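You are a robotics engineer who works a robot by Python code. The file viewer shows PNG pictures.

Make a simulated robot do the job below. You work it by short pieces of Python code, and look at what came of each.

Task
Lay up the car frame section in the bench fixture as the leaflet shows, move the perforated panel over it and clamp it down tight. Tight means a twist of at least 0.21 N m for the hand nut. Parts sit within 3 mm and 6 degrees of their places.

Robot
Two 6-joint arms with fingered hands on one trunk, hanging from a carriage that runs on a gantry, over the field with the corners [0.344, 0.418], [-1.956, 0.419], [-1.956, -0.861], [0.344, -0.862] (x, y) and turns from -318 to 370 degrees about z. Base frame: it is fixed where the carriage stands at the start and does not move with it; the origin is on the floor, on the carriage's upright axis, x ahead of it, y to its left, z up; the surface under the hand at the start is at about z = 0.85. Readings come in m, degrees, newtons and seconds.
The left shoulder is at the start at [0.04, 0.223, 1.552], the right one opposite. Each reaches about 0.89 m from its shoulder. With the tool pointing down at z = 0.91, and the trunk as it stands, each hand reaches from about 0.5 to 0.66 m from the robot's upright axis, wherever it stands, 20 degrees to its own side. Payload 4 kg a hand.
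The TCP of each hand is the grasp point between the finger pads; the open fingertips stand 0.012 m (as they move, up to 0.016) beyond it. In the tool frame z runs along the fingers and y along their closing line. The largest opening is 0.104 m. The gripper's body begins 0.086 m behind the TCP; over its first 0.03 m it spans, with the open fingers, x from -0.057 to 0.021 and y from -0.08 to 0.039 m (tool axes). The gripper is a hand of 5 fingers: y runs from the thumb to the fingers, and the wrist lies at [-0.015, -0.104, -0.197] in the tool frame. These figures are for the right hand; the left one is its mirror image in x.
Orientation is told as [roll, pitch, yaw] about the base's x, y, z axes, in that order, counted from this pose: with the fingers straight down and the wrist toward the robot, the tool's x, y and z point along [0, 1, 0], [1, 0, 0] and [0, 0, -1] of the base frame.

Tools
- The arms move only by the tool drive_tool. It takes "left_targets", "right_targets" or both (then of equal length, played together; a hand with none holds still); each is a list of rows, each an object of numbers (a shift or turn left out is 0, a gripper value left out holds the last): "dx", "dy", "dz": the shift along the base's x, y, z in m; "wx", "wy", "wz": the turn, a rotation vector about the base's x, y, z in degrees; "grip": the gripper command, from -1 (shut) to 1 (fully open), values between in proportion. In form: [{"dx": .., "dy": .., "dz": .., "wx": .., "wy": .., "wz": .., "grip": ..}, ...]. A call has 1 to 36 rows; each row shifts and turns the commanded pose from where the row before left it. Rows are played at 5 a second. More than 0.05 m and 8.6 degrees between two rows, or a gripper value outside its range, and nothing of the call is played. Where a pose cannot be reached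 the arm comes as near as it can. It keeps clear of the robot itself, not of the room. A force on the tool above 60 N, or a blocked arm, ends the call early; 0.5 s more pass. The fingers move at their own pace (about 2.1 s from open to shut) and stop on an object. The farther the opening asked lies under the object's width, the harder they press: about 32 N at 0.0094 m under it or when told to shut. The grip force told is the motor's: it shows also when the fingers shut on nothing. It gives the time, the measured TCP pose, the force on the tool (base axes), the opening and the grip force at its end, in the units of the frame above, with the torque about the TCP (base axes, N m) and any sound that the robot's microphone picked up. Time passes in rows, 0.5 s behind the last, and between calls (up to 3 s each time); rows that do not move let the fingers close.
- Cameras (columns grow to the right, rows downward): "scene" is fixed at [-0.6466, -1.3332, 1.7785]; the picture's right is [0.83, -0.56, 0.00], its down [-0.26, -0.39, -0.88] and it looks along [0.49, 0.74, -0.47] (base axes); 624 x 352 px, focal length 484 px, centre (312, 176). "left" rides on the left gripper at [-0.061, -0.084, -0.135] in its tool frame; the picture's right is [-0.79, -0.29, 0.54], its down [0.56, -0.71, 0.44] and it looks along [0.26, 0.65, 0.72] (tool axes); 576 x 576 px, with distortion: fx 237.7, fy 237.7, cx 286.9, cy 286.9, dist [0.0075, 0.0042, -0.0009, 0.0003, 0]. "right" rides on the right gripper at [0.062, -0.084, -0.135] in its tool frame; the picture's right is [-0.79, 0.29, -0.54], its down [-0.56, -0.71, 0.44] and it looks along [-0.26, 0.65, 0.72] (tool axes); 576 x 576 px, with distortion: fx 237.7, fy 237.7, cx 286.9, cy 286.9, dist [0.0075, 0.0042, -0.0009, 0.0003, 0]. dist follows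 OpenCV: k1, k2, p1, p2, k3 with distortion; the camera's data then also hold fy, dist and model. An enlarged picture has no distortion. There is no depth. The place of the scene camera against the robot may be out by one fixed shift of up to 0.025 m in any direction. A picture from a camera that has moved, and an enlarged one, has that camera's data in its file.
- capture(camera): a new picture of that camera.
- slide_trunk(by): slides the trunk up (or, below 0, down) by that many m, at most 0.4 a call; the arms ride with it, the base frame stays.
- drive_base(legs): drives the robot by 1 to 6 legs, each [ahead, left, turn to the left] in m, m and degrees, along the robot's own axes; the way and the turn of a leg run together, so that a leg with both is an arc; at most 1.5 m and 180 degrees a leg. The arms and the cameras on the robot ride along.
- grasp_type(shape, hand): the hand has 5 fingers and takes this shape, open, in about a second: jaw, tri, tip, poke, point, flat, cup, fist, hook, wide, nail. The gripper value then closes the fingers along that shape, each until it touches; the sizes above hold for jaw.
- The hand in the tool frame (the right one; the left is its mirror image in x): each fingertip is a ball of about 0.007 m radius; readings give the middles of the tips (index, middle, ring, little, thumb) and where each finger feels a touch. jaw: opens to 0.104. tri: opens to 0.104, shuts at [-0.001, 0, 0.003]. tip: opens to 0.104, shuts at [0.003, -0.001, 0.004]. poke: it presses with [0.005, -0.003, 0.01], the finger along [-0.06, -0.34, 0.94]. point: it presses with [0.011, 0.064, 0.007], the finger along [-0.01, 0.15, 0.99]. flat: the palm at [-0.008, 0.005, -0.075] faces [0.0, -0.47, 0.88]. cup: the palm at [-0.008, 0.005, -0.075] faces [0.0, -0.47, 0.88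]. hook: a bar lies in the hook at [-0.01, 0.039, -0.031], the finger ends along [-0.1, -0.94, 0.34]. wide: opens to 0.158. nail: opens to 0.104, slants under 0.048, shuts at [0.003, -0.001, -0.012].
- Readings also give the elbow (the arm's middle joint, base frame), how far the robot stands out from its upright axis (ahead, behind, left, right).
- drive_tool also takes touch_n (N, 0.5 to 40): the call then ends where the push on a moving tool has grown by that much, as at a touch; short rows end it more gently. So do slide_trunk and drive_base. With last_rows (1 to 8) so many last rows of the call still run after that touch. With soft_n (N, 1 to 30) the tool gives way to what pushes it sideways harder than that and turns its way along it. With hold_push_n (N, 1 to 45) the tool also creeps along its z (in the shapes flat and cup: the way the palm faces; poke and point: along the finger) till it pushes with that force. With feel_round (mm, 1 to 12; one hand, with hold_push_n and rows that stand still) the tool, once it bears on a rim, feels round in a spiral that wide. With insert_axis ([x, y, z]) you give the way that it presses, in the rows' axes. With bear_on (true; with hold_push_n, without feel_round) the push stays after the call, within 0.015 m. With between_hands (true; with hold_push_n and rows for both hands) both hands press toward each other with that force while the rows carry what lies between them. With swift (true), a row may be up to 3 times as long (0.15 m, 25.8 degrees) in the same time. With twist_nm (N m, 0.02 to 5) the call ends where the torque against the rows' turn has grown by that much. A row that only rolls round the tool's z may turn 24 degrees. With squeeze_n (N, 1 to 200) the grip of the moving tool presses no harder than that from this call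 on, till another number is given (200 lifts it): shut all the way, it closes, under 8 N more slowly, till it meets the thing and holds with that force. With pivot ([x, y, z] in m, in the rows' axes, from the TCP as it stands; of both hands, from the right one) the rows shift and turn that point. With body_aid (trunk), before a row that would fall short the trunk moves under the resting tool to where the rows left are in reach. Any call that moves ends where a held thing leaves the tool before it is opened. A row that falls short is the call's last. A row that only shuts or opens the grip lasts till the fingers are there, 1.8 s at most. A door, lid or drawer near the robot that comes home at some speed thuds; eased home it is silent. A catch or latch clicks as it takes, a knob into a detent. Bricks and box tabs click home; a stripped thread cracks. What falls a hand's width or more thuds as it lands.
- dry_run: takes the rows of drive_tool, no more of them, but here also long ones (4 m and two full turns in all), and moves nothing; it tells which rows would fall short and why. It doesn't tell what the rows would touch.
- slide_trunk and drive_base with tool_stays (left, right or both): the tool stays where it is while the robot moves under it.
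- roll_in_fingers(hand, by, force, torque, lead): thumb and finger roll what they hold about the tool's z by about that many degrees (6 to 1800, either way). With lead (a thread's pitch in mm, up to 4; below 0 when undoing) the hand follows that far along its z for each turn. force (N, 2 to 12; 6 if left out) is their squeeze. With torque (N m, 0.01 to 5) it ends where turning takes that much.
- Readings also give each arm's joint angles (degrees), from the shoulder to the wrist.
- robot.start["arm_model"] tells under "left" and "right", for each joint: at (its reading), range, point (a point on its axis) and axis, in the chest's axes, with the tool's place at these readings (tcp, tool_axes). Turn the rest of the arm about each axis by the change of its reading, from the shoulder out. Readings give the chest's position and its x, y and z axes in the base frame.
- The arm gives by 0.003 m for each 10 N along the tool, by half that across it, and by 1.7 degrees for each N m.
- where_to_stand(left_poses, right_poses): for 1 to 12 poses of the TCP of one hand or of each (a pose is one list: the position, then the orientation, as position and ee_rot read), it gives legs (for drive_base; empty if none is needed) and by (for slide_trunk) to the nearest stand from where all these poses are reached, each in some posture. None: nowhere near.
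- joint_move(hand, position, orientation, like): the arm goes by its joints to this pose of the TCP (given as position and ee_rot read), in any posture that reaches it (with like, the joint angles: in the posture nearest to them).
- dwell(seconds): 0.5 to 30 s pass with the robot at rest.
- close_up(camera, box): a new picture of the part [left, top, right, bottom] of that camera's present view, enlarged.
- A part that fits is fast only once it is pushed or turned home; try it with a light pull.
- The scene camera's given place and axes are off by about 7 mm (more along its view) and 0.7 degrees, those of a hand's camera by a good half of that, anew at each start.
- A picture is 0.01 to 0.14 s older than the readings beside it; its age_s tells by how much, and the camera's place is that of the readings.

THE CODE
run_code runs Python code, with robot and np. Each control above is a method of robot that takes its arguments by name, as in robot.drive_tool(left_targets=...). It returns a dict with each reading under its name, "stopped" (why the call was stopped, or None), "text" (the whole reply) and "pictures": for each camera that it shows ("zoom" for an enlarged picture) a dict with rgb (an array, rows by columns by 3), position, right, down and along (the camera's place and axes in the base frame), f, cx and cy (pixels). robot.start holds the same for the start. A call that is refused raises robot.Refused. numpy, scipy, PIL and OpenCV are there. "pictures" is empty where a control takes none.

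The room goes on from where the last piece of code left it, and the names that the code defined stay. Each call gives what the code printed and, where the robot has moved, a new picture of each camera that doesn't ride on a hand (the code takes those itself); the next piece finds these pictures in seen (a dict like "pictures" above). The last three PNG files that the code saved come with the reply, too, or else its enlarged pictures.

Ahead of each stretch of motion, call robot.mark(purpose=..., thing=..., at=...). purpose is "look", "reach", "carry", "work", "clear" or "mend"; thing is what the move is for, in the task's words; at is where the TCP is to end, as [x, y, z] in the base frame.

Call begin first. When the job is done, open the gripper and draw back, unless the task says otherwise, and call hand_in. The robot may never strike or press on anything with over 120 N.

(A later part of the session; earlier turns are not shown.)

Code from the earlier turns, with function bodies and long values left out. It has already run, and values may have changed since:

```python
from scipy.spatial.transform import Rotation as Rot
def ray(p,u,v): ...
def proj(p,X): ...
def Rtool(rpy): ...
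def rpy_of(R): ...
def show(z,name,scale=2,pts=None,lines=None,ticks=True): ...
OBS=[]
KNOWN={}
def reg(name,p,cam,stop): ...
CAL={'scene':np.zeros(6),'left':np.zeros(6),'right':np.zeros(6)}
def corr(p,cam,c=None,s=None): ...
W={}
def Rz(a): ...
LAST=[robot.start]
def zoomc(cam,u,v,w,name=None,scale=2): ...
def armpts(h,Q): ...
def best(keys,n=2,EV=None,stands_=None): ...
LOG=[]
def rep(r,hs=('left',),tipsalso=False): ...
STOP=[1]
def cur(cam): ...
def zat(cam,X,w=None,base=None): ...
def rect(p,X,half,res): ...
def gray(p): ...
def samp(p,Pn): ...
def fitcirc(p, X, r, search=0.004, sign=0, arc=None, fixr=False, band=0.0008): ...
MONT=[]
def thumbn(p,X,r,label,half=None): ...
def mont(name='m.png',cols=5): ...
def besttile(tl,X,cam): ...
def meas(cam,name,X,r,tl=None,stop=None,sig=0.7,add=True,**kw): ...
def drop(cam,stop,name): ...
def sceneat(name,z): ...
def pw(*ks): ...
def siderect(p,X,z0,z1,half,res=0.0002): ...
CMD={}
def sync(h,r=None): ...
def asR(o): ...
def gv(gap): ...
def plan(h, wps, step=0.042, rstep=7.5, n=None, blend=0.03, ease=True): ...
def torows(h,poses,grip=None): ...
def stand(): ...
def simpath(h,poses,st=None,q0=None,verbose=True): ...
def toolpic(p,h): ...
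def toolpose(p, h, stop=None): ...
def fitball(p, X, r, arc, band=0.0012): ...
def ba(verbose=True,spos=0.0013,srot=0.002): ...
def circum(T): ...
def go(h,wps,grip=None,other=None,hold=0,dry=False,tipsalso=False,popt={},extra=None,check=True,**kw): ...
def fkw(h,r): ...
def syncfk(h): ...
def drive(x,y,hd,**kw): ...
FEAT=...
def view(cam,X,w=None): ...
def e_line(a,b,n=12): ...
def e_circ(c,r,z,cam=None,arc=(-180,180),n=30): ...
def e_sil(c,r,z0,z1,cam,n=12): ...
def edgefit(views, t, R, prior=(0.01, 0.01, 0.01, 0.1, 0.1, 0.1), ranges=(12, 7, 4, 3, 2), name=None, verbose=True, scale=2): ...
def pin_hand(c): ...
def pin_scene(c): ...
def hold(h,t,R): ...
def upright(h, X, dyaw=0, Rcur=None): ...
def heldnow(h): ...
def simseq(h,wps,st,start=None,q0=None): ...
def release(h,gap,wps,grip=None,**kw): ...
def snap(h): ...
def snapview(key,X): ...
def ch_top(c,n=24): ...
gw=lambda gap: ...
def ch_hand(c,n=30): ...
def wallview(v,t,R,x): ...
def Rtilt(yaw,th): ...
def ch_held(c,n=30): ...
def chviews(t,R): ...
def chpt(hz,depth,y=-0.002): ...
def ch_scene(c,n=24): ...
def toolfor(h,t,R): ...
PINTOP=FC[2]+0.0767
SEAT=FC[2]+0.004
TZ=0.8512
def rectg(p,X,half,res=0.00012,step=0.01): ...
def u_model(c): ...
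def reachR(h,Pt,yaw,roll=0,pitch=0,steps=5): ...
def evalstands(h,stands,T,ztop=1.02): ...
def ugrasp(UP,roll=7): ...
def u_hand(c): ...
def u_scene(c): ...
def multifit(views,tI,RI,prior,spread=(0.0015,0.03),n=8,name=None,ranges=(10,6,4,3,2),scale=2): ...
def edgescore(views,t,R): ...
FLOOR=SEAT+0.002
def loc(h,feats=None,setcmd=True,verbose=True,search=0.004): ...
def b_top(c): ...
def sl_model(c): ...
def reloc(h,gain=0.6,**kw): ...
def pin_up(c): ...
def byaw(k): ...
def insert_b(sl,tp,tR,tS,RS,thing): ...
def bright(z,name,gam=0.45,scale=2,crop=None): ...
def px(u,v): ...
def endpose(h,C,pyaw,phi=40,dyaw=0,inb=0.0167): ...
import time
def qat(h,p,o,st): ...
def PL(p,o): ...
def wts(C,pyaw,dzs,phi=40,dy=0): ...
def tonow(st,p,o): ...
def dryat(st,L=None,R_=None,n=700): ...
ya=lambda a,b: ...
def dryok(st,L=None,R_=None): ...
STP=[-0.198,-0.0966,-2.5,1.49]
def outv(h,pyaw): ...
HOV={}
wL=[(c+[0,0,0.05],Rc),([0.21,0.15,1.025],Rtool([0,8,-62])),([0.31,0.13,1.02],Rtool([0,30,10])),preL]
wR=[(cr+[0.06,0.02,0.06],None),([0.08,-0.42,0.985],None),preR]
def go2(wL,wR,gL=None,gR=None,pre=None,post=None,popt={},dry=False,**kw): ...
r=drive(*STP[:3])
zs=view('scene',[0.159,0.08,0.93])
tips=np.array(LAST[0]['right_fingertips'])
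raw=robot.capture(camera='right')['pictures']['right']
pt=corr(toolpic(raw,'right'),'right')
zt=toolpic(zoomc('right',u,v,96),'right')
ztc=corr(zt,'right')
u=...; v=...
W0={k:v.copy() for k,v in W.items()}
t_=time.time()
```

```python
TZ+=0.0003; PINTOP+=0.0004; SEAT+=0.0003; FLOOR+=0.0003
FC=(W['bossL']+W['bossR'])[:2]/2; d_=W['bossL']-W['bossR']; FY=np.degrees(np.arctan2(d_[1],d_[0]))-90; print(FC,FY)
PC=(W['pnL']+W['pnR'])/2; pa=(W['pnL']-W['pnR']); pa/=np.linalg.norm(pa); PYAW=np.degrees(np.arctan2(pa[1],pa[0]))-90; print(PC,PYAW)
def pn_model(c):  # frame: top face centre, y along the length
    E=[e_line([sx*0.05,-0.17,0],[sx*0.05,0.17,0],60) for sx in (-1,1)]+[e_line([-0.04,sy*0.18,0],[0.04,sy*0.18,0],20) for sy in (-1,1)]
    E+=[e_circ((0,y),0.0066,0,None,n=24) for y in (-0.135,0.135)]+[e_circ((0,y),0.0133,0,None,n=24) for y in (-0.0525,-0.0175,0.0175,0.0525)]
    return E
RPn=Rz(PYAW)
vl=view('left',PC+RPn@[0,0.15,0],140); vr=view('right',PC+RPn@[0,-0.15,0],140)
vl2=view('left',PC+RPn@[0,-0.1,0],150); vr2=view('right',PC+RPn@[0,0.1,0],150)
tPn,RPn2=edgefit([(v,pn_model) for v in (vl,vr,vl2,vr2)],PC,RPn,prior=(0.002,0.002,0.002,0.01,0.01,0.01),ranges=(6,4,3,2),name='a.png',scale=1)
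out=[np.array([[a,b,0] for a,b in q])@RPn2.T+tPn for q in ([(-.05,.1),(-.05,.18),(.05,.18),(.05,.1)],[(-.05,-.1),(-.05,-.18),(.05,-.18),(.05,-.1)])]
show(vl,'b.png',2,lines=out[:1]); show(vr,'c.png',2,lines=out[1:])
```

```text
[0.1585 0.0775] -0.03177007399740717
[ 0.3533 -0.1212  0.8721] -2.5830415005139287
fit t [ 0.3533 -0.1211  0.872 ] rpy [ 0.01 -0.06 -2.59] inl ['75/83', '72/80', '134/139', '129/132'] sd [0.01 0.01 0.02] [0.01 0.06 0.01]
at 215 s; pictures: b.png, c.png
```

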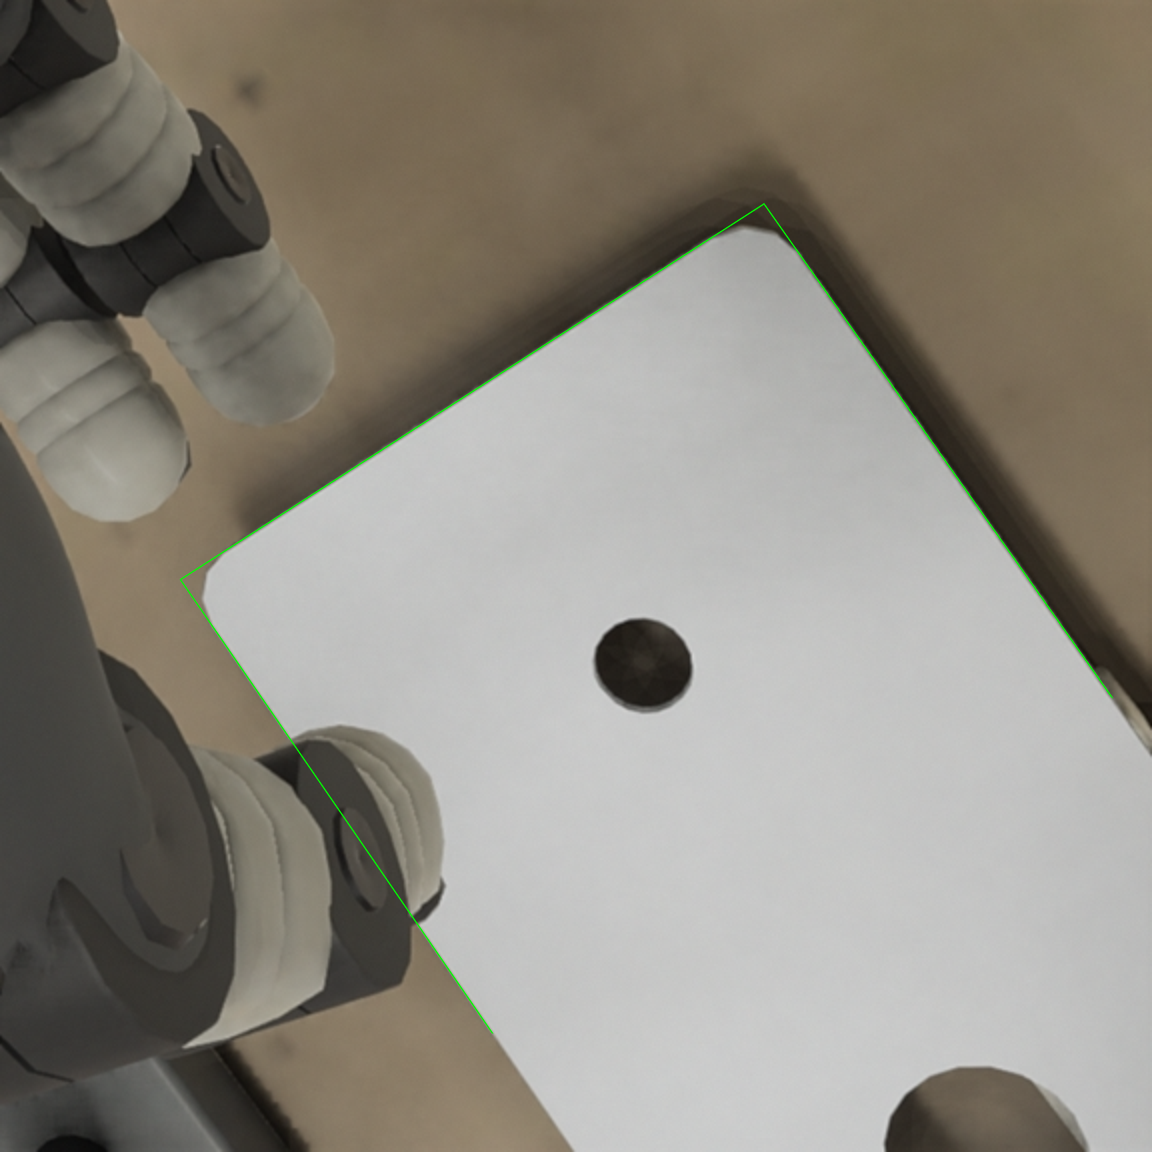

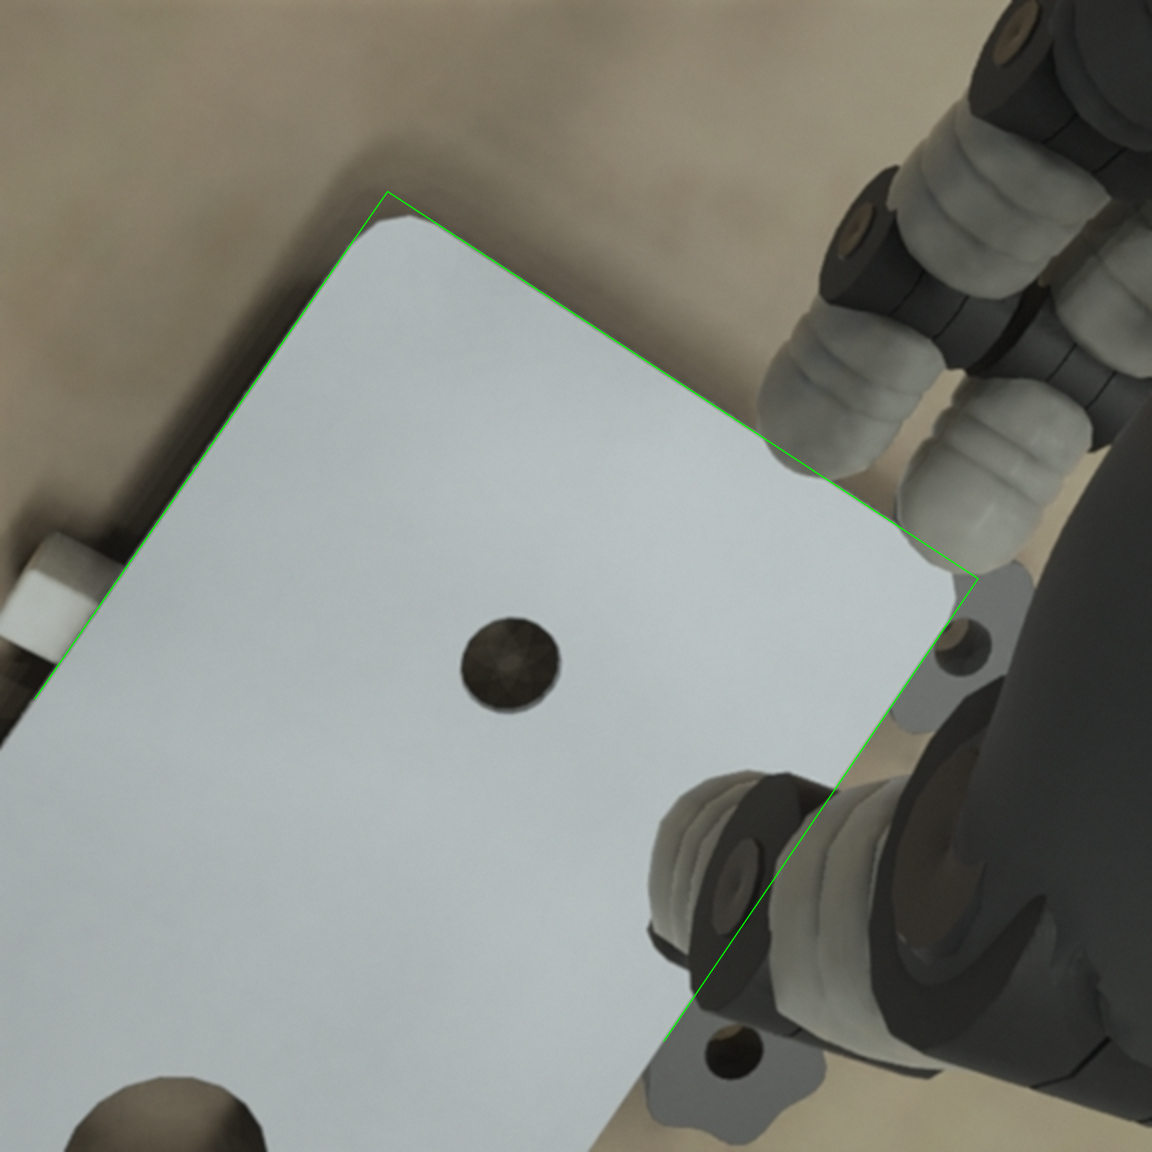

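```python
PHI=43
def endp(h,t,R,inb=0.0131,dz=0.0):   # t,R: panel top-face centre
    sg=1 if h=='left' else -1; Rt=R@Rtool([0,PHI,90*sg])
    return t+R@[0,sg*(0.18-inb),0.0016+dz]-Rt@[0.001*sg,0,0],Rt
PN=(tPn.copy(),Rz(-2.59))
for h in ('left','right'):
    tp,tR=toolpose(robot.capture(camera=h)['pictures'][h],h,STOP[0]); c0=CMD[h]
    CMD[h]=[c0[0]+0.6*(tp-c0[0]),c0[1]]
hL=endp('left',*PN,inb=-0.004,dz=0.007); hR=endp('right',*PN,inb=-0.004,dz=0.007); print(hL[0],hR[0])
robot.mark(purpose='reach',thing='perforated panel',at=hR[0].tolist())
r=go2([(hL[0]+[0,0.003,0.025],hL[1]),hL],[(hR[0]+[0,-0.003,0.025],hR[1]),hR],gL=gv(0.0165),gR=gv(0.0165),popt=dict(step=0.025))
print(r['left_fingertips'],r['right_fingertips'])
MONT.clear()
tl=loc('left',feats=['pnL','pnR','pn1','pn4','col1','scFR','stFR','nut2','nut1'],setcmd=False)
tr=loc('right',feats=['pnL','pnR','pn1','pn4','col1','col2','scFR','scNR','nut1','nut2'],setcmd=False); MONT.clear()
show(view('left',hL[0],170),'a.png',2); show(view('right',hR[0],170),'c.png',2); show(view('scene',hR[0],70),'b.png',2)
```

```text
[0.3626 0.0626 0.8806] [ 0.346  -0.305   0.8806]
t 216.9 stopped: None | base [-0.1939, -0.0955, -2.1] chest z 1.4904
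  left [0.3626, 0.063, 0.8797] [0.2, 42.8, 87.6] F [-0.3, 0.0, -0.1] T [-0.02, 0.03, 0.0] gap 0.0145 grip 0.0
  right [0.3471, -0.3049, 0.8795] [-0.1, 43.0, -92.6] F [0.5, -0.1, 0.2] T [-0.03, 0.0, 0.01] gap 0.0149 grip 0.1
  extra {"left joints allow a turn about the tool's z of": [110.0, -10.0], "right joints allow a turn about the tool's z of": [10.0, -110.0]}
[[-0.0065, 0.0159, 0.0043], [0.01, 0.0153, 0.0042], [0.0263, -0.0072, -0.0558], [0.0422, -0.0101, -0.0621], [-0.0005, -0.0158, 0.0031]] [[0.0074, 0.0158, 0.0035], [-0.0097, 0.0149, 0.0041], [-0.0258, -0.0069, -0.0556], [-0.0424, -0.0097, -0.0622], [0.0002, -0.0159, 0.0029]]
loc left [('pn1', 0.1), ('col1', 0.0)] 
  corr [ 0.  -0.3  0. ] [-0.01  0.    0.01] tool [0.3619 0.0624 0.8798] [ 0.02 42.81 87.42] -cmd [-0.7 -0.2 -0.8] [ 0.02 -0.19  0.01]
loc right [('pnR', 0.1), ('pn4', 0.0), ('col2', 0.1), ('nut1', 0.2), ('nut2', 0.2)] 
  corr [-0.1 -1.3  1.1] [-0.01  0.08 -0.04] tool [ 0.3465 -0.3064  0.8812] [  0.03  42.99 -92.64] -cmd [ 0.6 -1.5  0.6] [ 0.03 -0.01 -0.05]
at 217 s; pictures: scene, a.png, c.png, b.png
```

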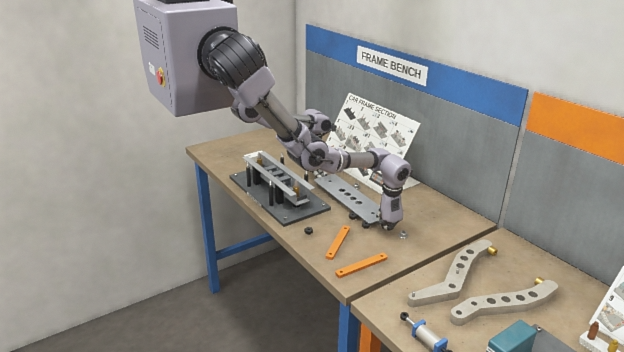

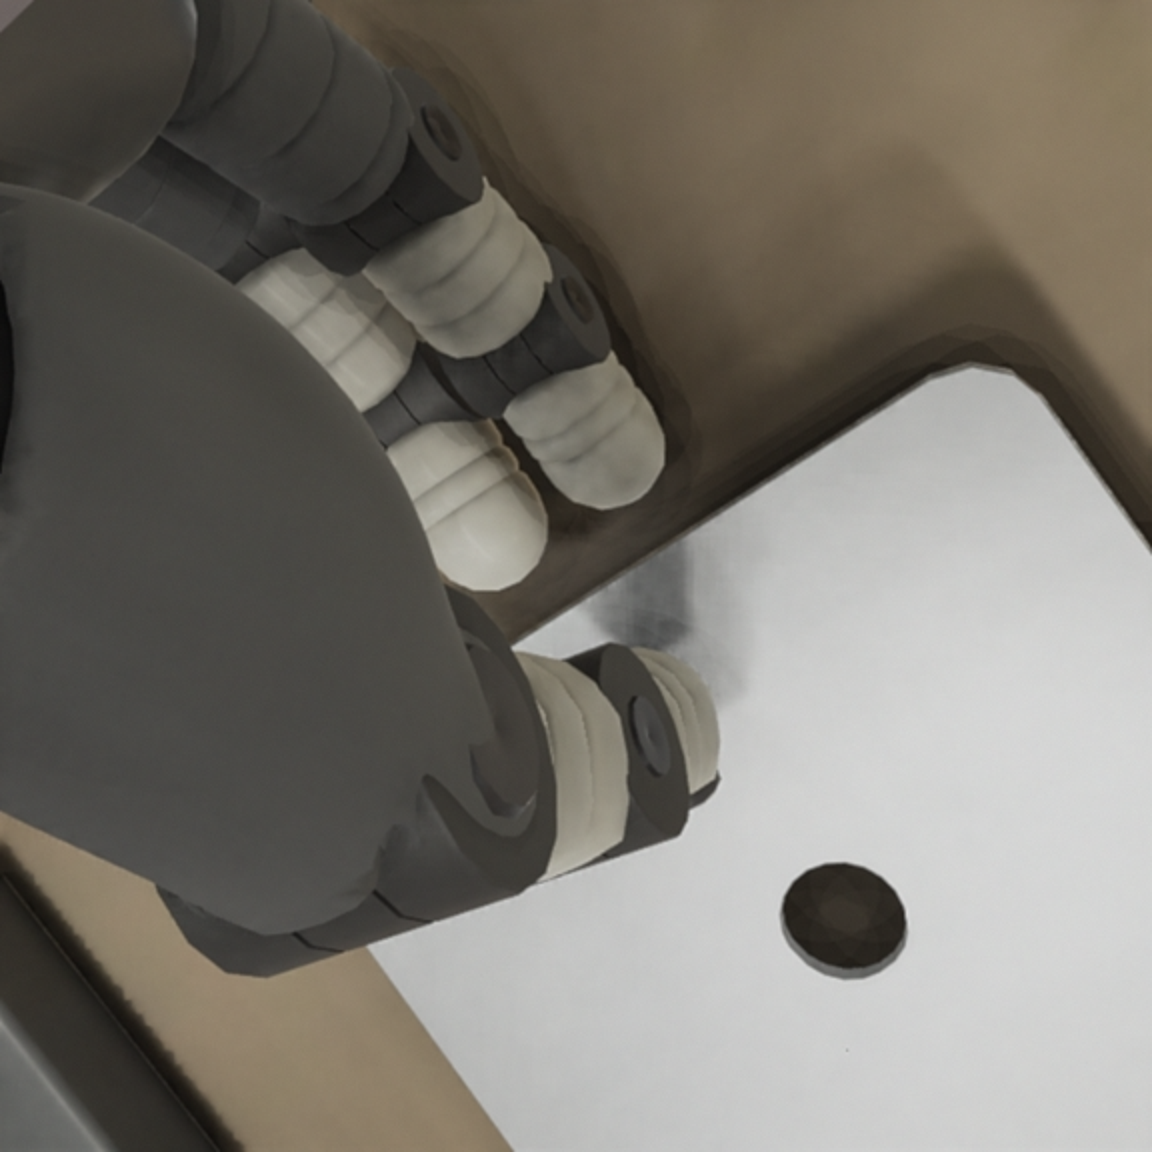

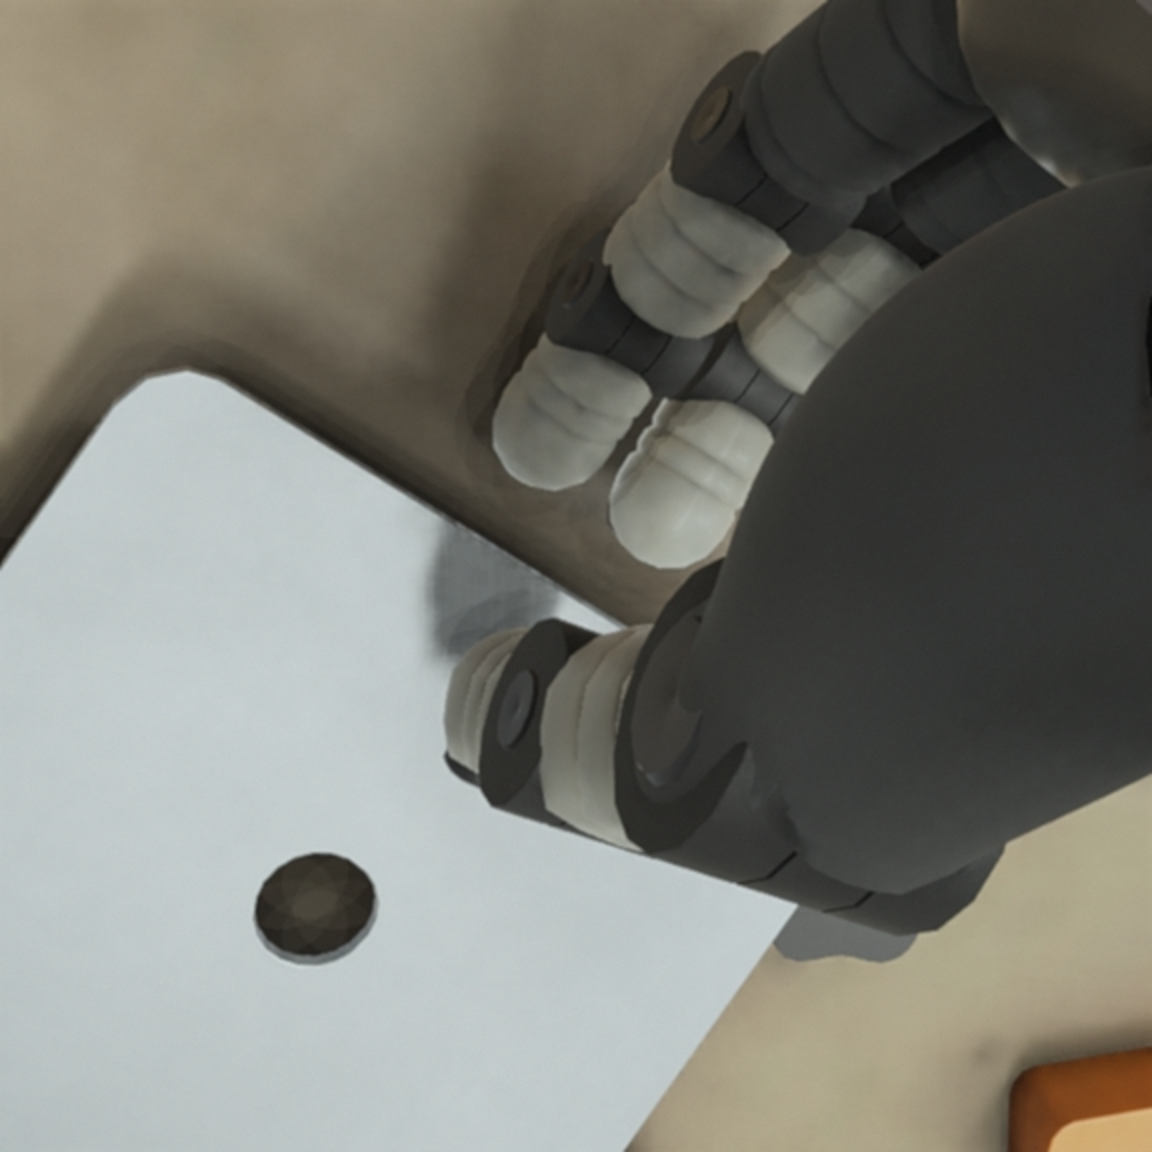

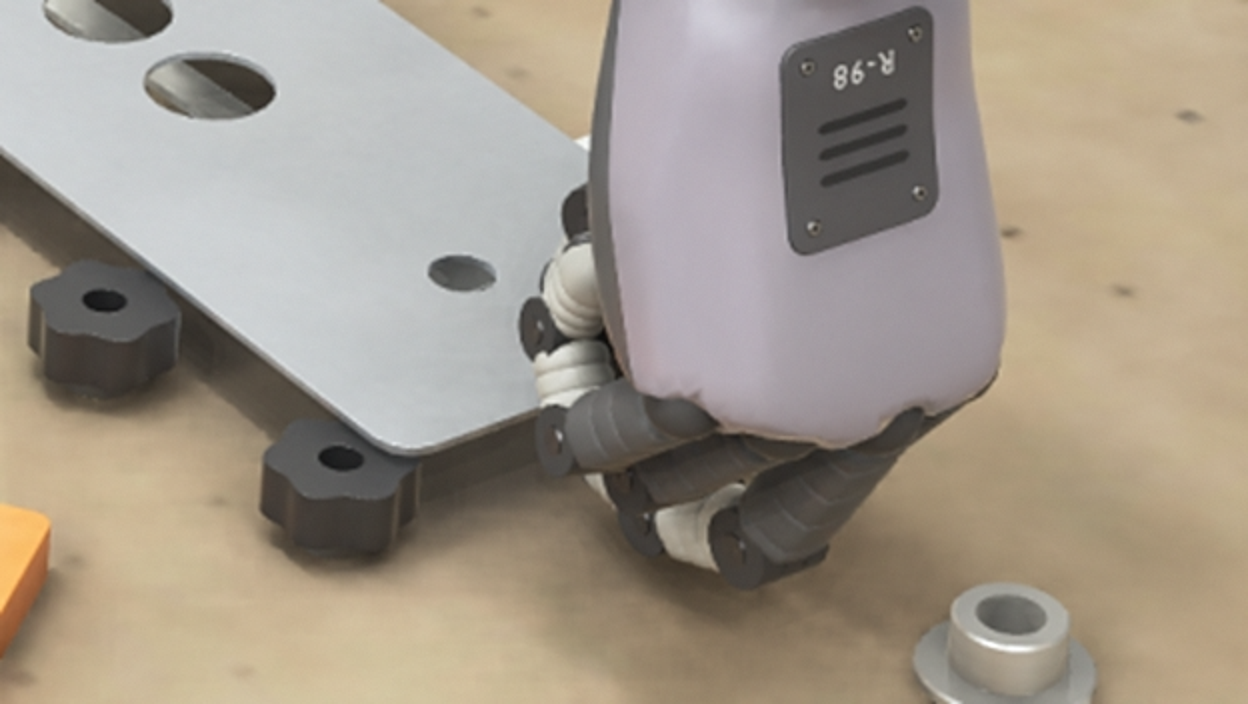

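```python
def relpanel(h,PNw,name=None,prior=(0.002,0.002,0.002,0.003,0.003,0.003)):
    sg=1 if h=='left' else -1
    vs=[view(h,PNw[0]+PNw[1]@[0,sg*y,0],w) for y,w in ((0.15,190),(0.03,170))]
    t,R=edgefit([(v,pn_model) for v in vs],PNw[0],PNw[1],prior=prior,ranges=(10,6,4,3,2),name=name,scale=1)
    tp,tR=toolpose(robot.capture(camera=h)['pictures'][h],h,STOP[0])
    return R.T@(tp-t),R.T@tR,(t,R),(tp,tR)
REL={}
for h in ('left','right'):
    a,b,_,_=relpanel(h,PN,name='a.png' if h=='left' else 'c.png'); REL[h]=(PN[0]+PN[1]@a,PN[1]@b); print(h,a,REL[h][0],(REL[h][0]-CMD[h][0])*1e3,rpy_of(REL[h][1]))
zs=view('scene',hR[0],70); tp,tR=REL['right']
for nm,uv,xx in [('litPIP',(553,440),-0.056),('litDIP',(537,327),-0.053),('ringPIP',(628,487),-0.037),('midDIP',(637,525),-0.02),('midPIP',(738,552),-0.021)]:
    o,d=ray(zs,*px(*uv)); o_,d_=tR.T@(o-tp),tR.T@d; X=o_+d_*(xx-o_[0])/d_[0]; print(nm,X,tR@X)
```

```text
fit t [ 0.3533 -0.1213  0.872 ] rpy [-0.1   0.   -2.54] inl ['55/70', '94/103'] sd [0.03 0.05 0.04] [0.03 0.07 0.02]
left [0.0005 0.1839 0.0081] [0.3621 0.0625 0.8801] [-0.4847 -0.0913 -0.464 ] [ 0.0117 42.7121 87.3655]
fit t [ 0.3534 -0.1212  0.8721] rpy [ 0.01 -0.07 -2.57] inl ['57/74', '110/114'] sd [0.02 0.06 0.05] [0.03 0.06 0.02]
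right [ 0.0015 -0.1853  0.0091] [ 0.3464 -0.3063  0.8811] [ 0.424  -1.3475  0.525 ] [ -0.0573  42.9755 -92.7178]
litPIP [-0.056   0.0154 -0.0467] [-0.0579 -0.0404  0.0238]
litDIP [-0.053  -0.0043 -0.0525] [-0.0544 -0.0301  0.0414]
ringPIP [-0.037   0.0269 -0.0345] [-0.039  -0.0414  0.007 ]
midDIP [-0.02    0.0314 -0.0068] [-0.0213 -0.0266 -0.0164]
midPIP [-0.021   0.0451 -0.0351] [-0.0236 -0.0559 -0.005 ]
at 217 s; pictures: a.png, c.png
```

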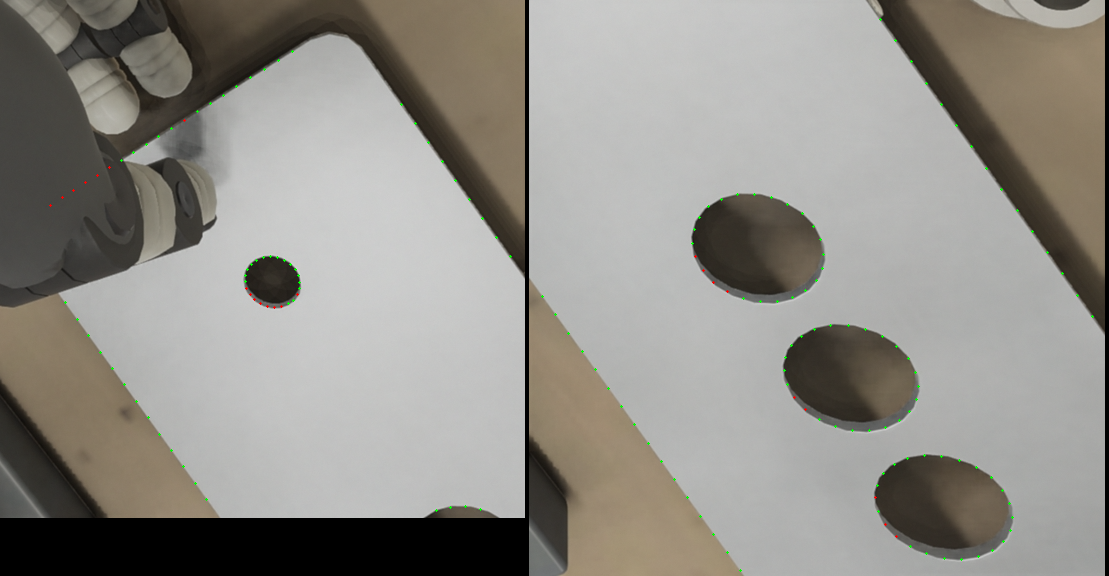

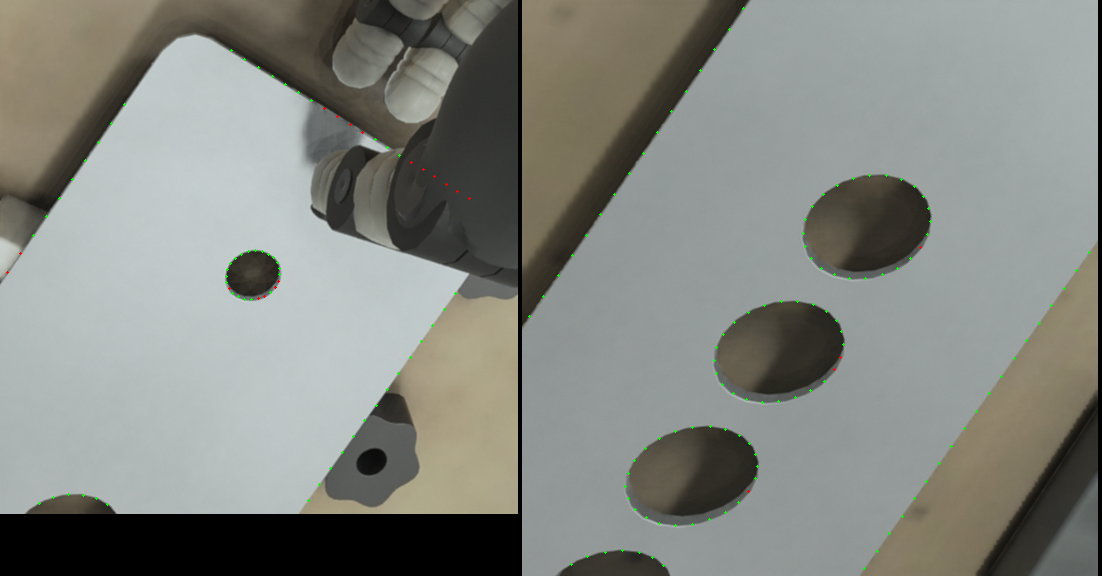

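```python
for h in ('left','right'):
    CMD[h]=[CMD[h][0]+0.7*(REL[h][0]-CMD[h][0]),Rot.from_rotvec(0.7*Rot.from_matrix(REL[h][1]@CMD[h][1].T).as_rotvec()).as_matrix()@CMD[h][1]]
PHI=40; DZ=0.8771-0.8736
w={h:[endp(h,*PN,inb=0.0,dz=DZ),endp(h,*PN,inb=0.0145,dz=DZ)] for h in ('left','right')}
print(w['left'][1][0],w['right'][1][0])
robot.mark(purpose='reach',thing='perforated panel',at=w['right'][1][0].tolist())
r=go2(w['left'],w['right'],gL=gv(0.026),gR=gv(0.026),popt=dict(step=0.004,rstep=1.5,blend=0.001),touch_n=6)
print(r['left_fingertips'],r['right_fingertips'])
show(view('left',w['left'][1][0],170),'a.png',2); show(view('right',w['right'][1][0],170),'c.png',2); show(view('scene',w['right'][1][0],70),'b.png',2)
```

```text
[0.3618 0.0442 0.8771] [ 0.3468 -0.2865  0.8771]
t 218.8 stopped: None | base [-0.1939, -0.0955, -2.1] chest z 1.4904
  left [0.3619, 0.0442, 0.8773] [-0.2, 40.3, 87.3] F [0.8, 0.6, 0.1] T [0.01, 0.01, -0.02] gap 0.0229 grip 0.1
  right [0.3462, -0.2849, 0.8747] [-0.1, 40.1, -92.6] F [-0.5, 0.4, 0.2] T [0.03, 0.0, -0.01] gap 0.023 grip 0.1
  extra {"left joints allow a turn about the tool's z of": [110.0, -10.0], "right joints allow a turn about the tool's z of": [10.0, -110.0]}
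[[-0.0081, 0.0198, 0.0043], [0.0102, 0.0204, 0.0039], [0.0263, -0.0072, -0.0558], [0.0422, -0.0101, -0.0621], [0.0, -0.0208, 0.003]] [[0.0066, 0.0203, 0.0036], [-0.01, 0.0204, 0.004], [-0.0258, -0.0069, -0.0556], [-0.0424, -0.0097, -0.0622], [0.0002, -0.0214, 0.0039]]
at 219 s; pictures: scene, a.png, c.png, b.png
```

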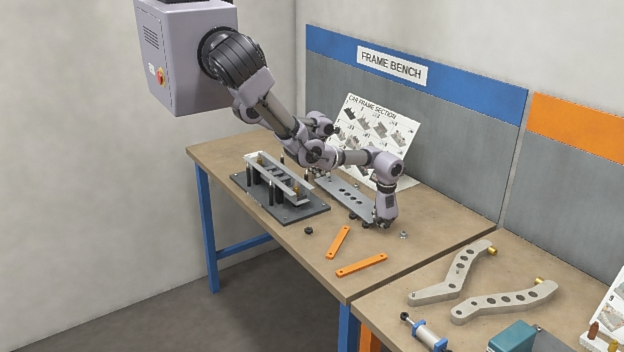

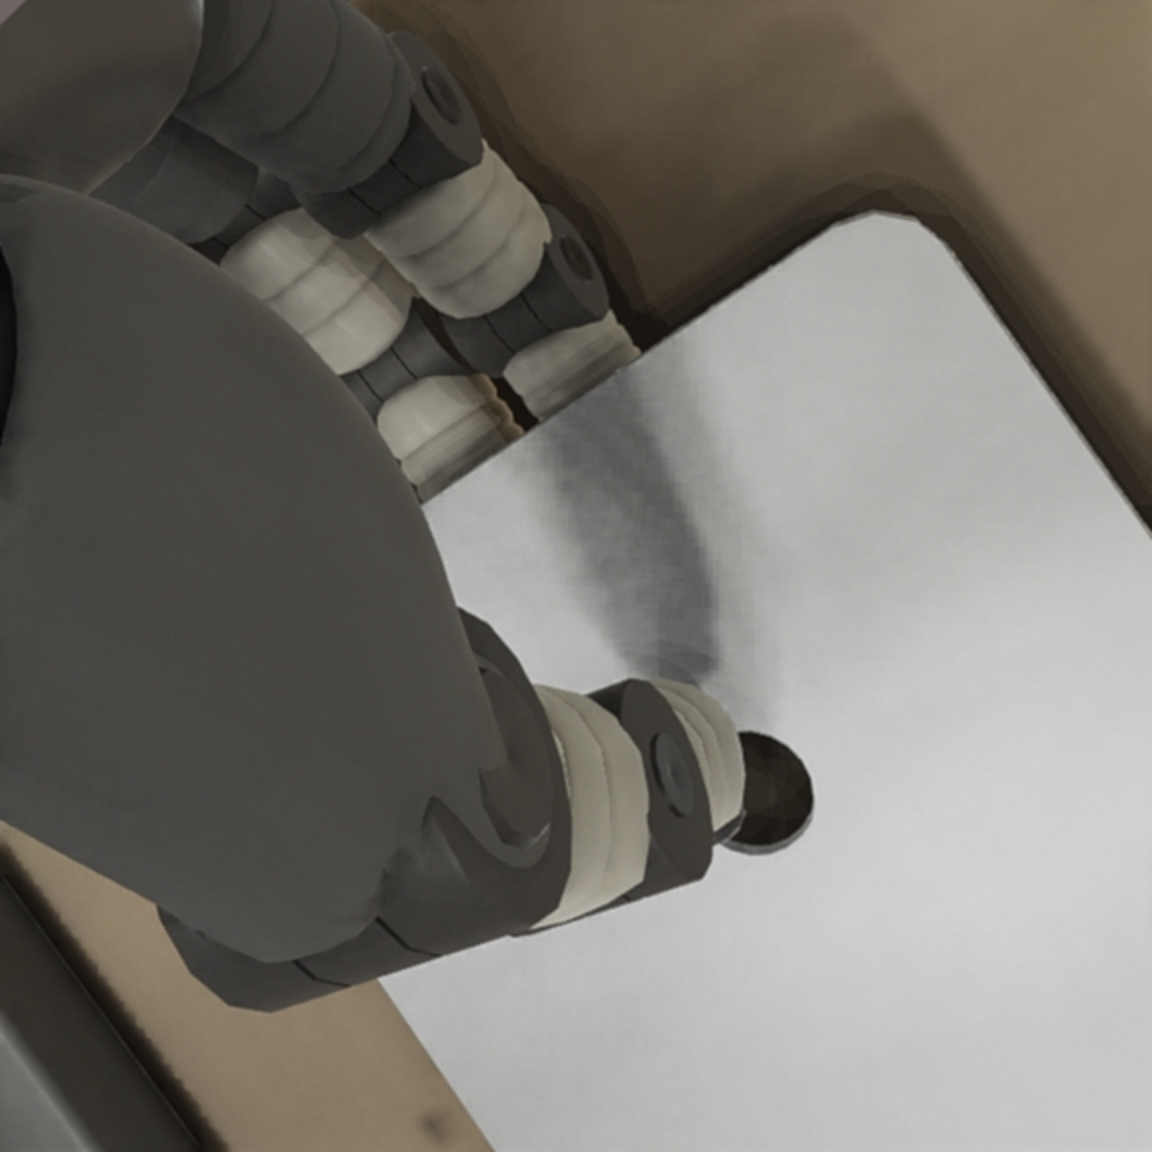

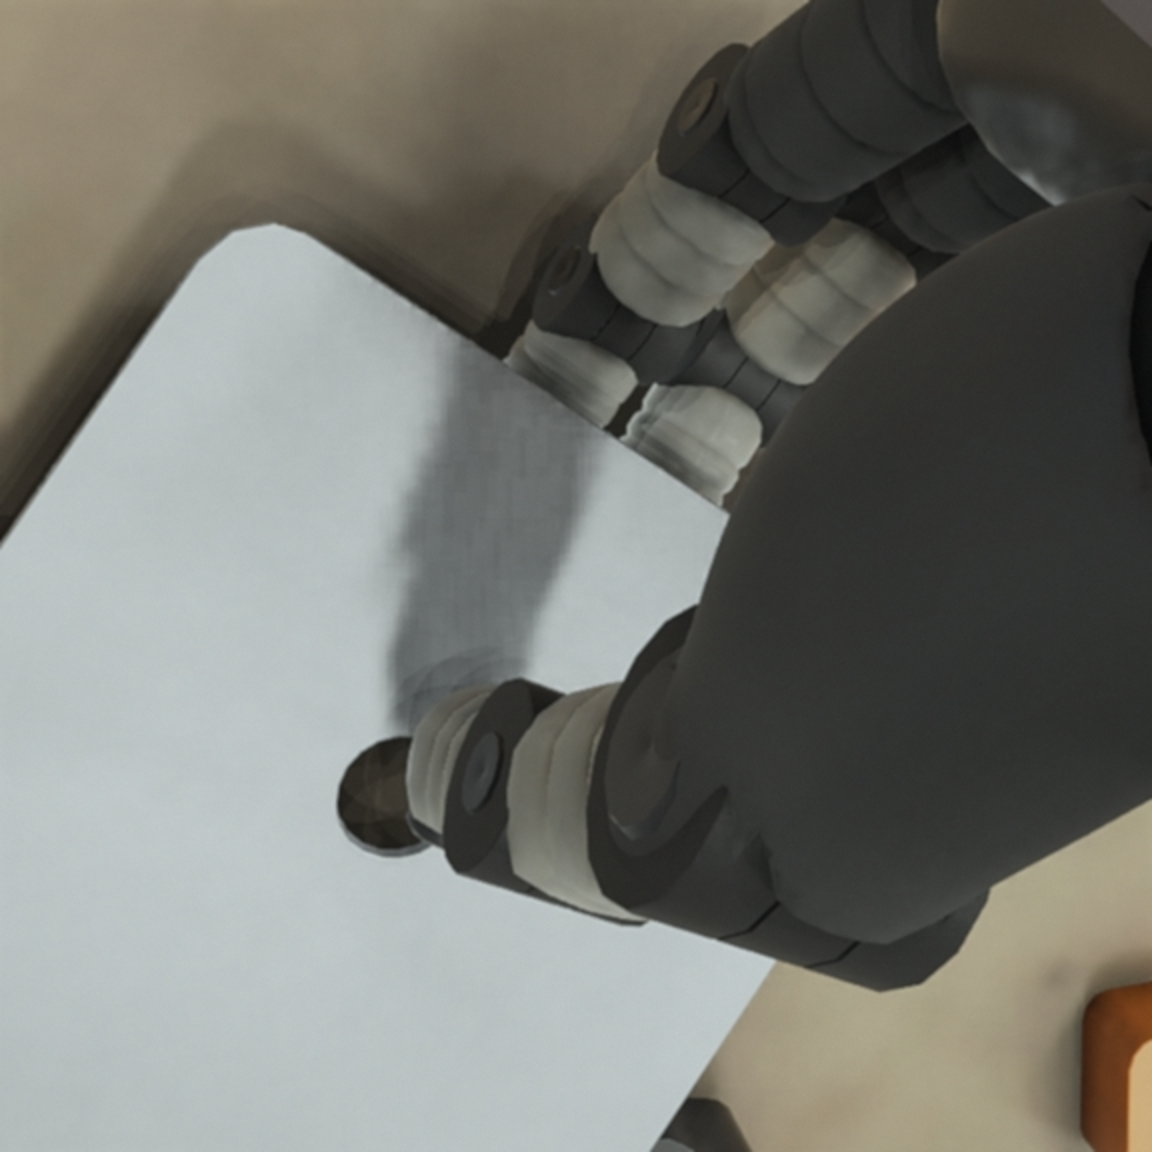

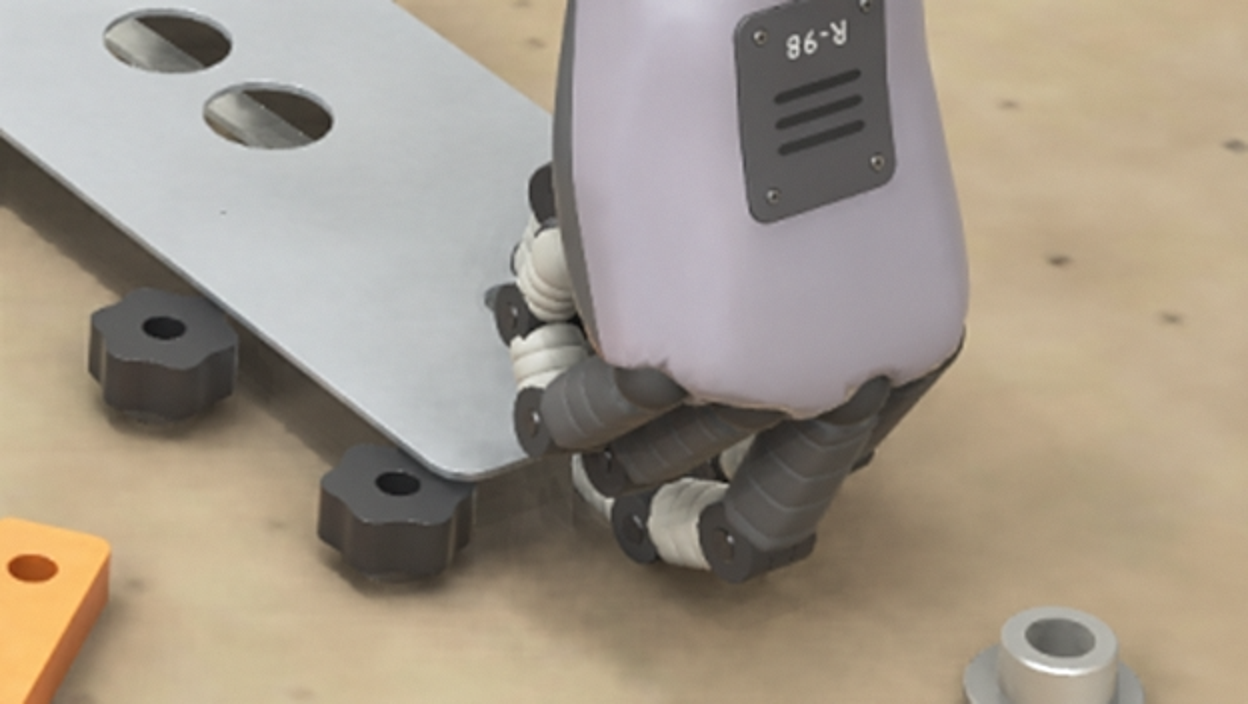

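```python
rows=[dict(grip=gv(0.002)),dict(),dict(),dict()]
r=robot.drive_tool(left_targets=rows,right_targets=rows,squeeze_n=10); rep(r,('left','right'),True); STOP[0]+=1
for h in ('left','right'):
    a,b,(t,R),_=relpanel(h,(PN[0]+[0,0,0.004],PN[1]),name='a.png' if h=='left' else 'c.png',prior=(0.002,0.002,0.003,0.01,0.06,0.01)); print(h,a)
show(view('scene',PN[0]+[0,-0.1,0]),'b.png',2)
```

```text
t 221.5 stopped: None | base [-0.1939, -0.0955, -2.1] chest z 1.4904
  left [0.3619, 0.0446, 0.8766] [-0.2, 40.6, 87.3] F [0.1, 0.1, -0.4] T [-0.16, 0.01, 0.03] gap 0.0068 grip 10.1
   tips [[-0.0073, 0.0158, 0.0042], [0.0095, 0.0129, 0.0039], [0.027, -0.005, -0.0652], [0.0426, -0.008, -0.0699], [0.0001, -0.0041, 0.0018]] q [31.3, -7.2, 0.0, 41.9, -2.7, -73.1, 94.3]
  right [0.3454, -0.2844, 0.8755] [-0.1, 40.3, -92.7] F [0.0, -0.2, 0.5] T [0.16, 0.0, -0.02] gap 0.0063 grip 9.7
   tips [[0.0066, 0.0132, 0.0037], [-0.0105, 0.0093, 0.0045], [-0.0272, -0.0047, -0.065], [-0.0432, -0.0078, -0.0698], [-0.0001, -0.0069, 0.0029]] q [31.1, -6.8, 0.0, 42.2, -2.6, -73.3, 94.6]
  extra {'left_mean force': [0.18, 0.35, -0.31], 'left_touch': [[-0.0077, 0.016, -0.005], [0.0095, 0.0091, 0.0001], None, None, [0.0013, -0.001, 0.0065]], 'right_mean force': [0.09, -0.29, -0.17], 'right_touch': [[0.0071, 0.0148, -0.0056], [-0.0099, 0.0068, 0.0004], None, None, [-0.0007, -0.0031, 0.0073]], "left joints allow a turn about the tool's z of": [110.0, -10.0], "right joints allow a turn about the tool's z of": [10.0, -110.0]}
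fit t [ 0.3538 -0.1201  0.8725] rpy [-0.11 -0.06 -2.54] inl ['48/68', '88/100'] sd [0.02 0.04 0.04] [0.03 0.07 0.02]
left [0.0006 0.1648 0.0047]
fit t [ 0.3536 -0.1196  0.8709] rpy [-0.05  0.04 -2.5 ] inl ['52/66', '96/105'] sd [0.02 0.04 0.04] [0.03 0.06 0.02]
right [ 0.0007 -0.1651  0.0041]
at 221 s; pictures: scene, a.png, c.png, b.png
```

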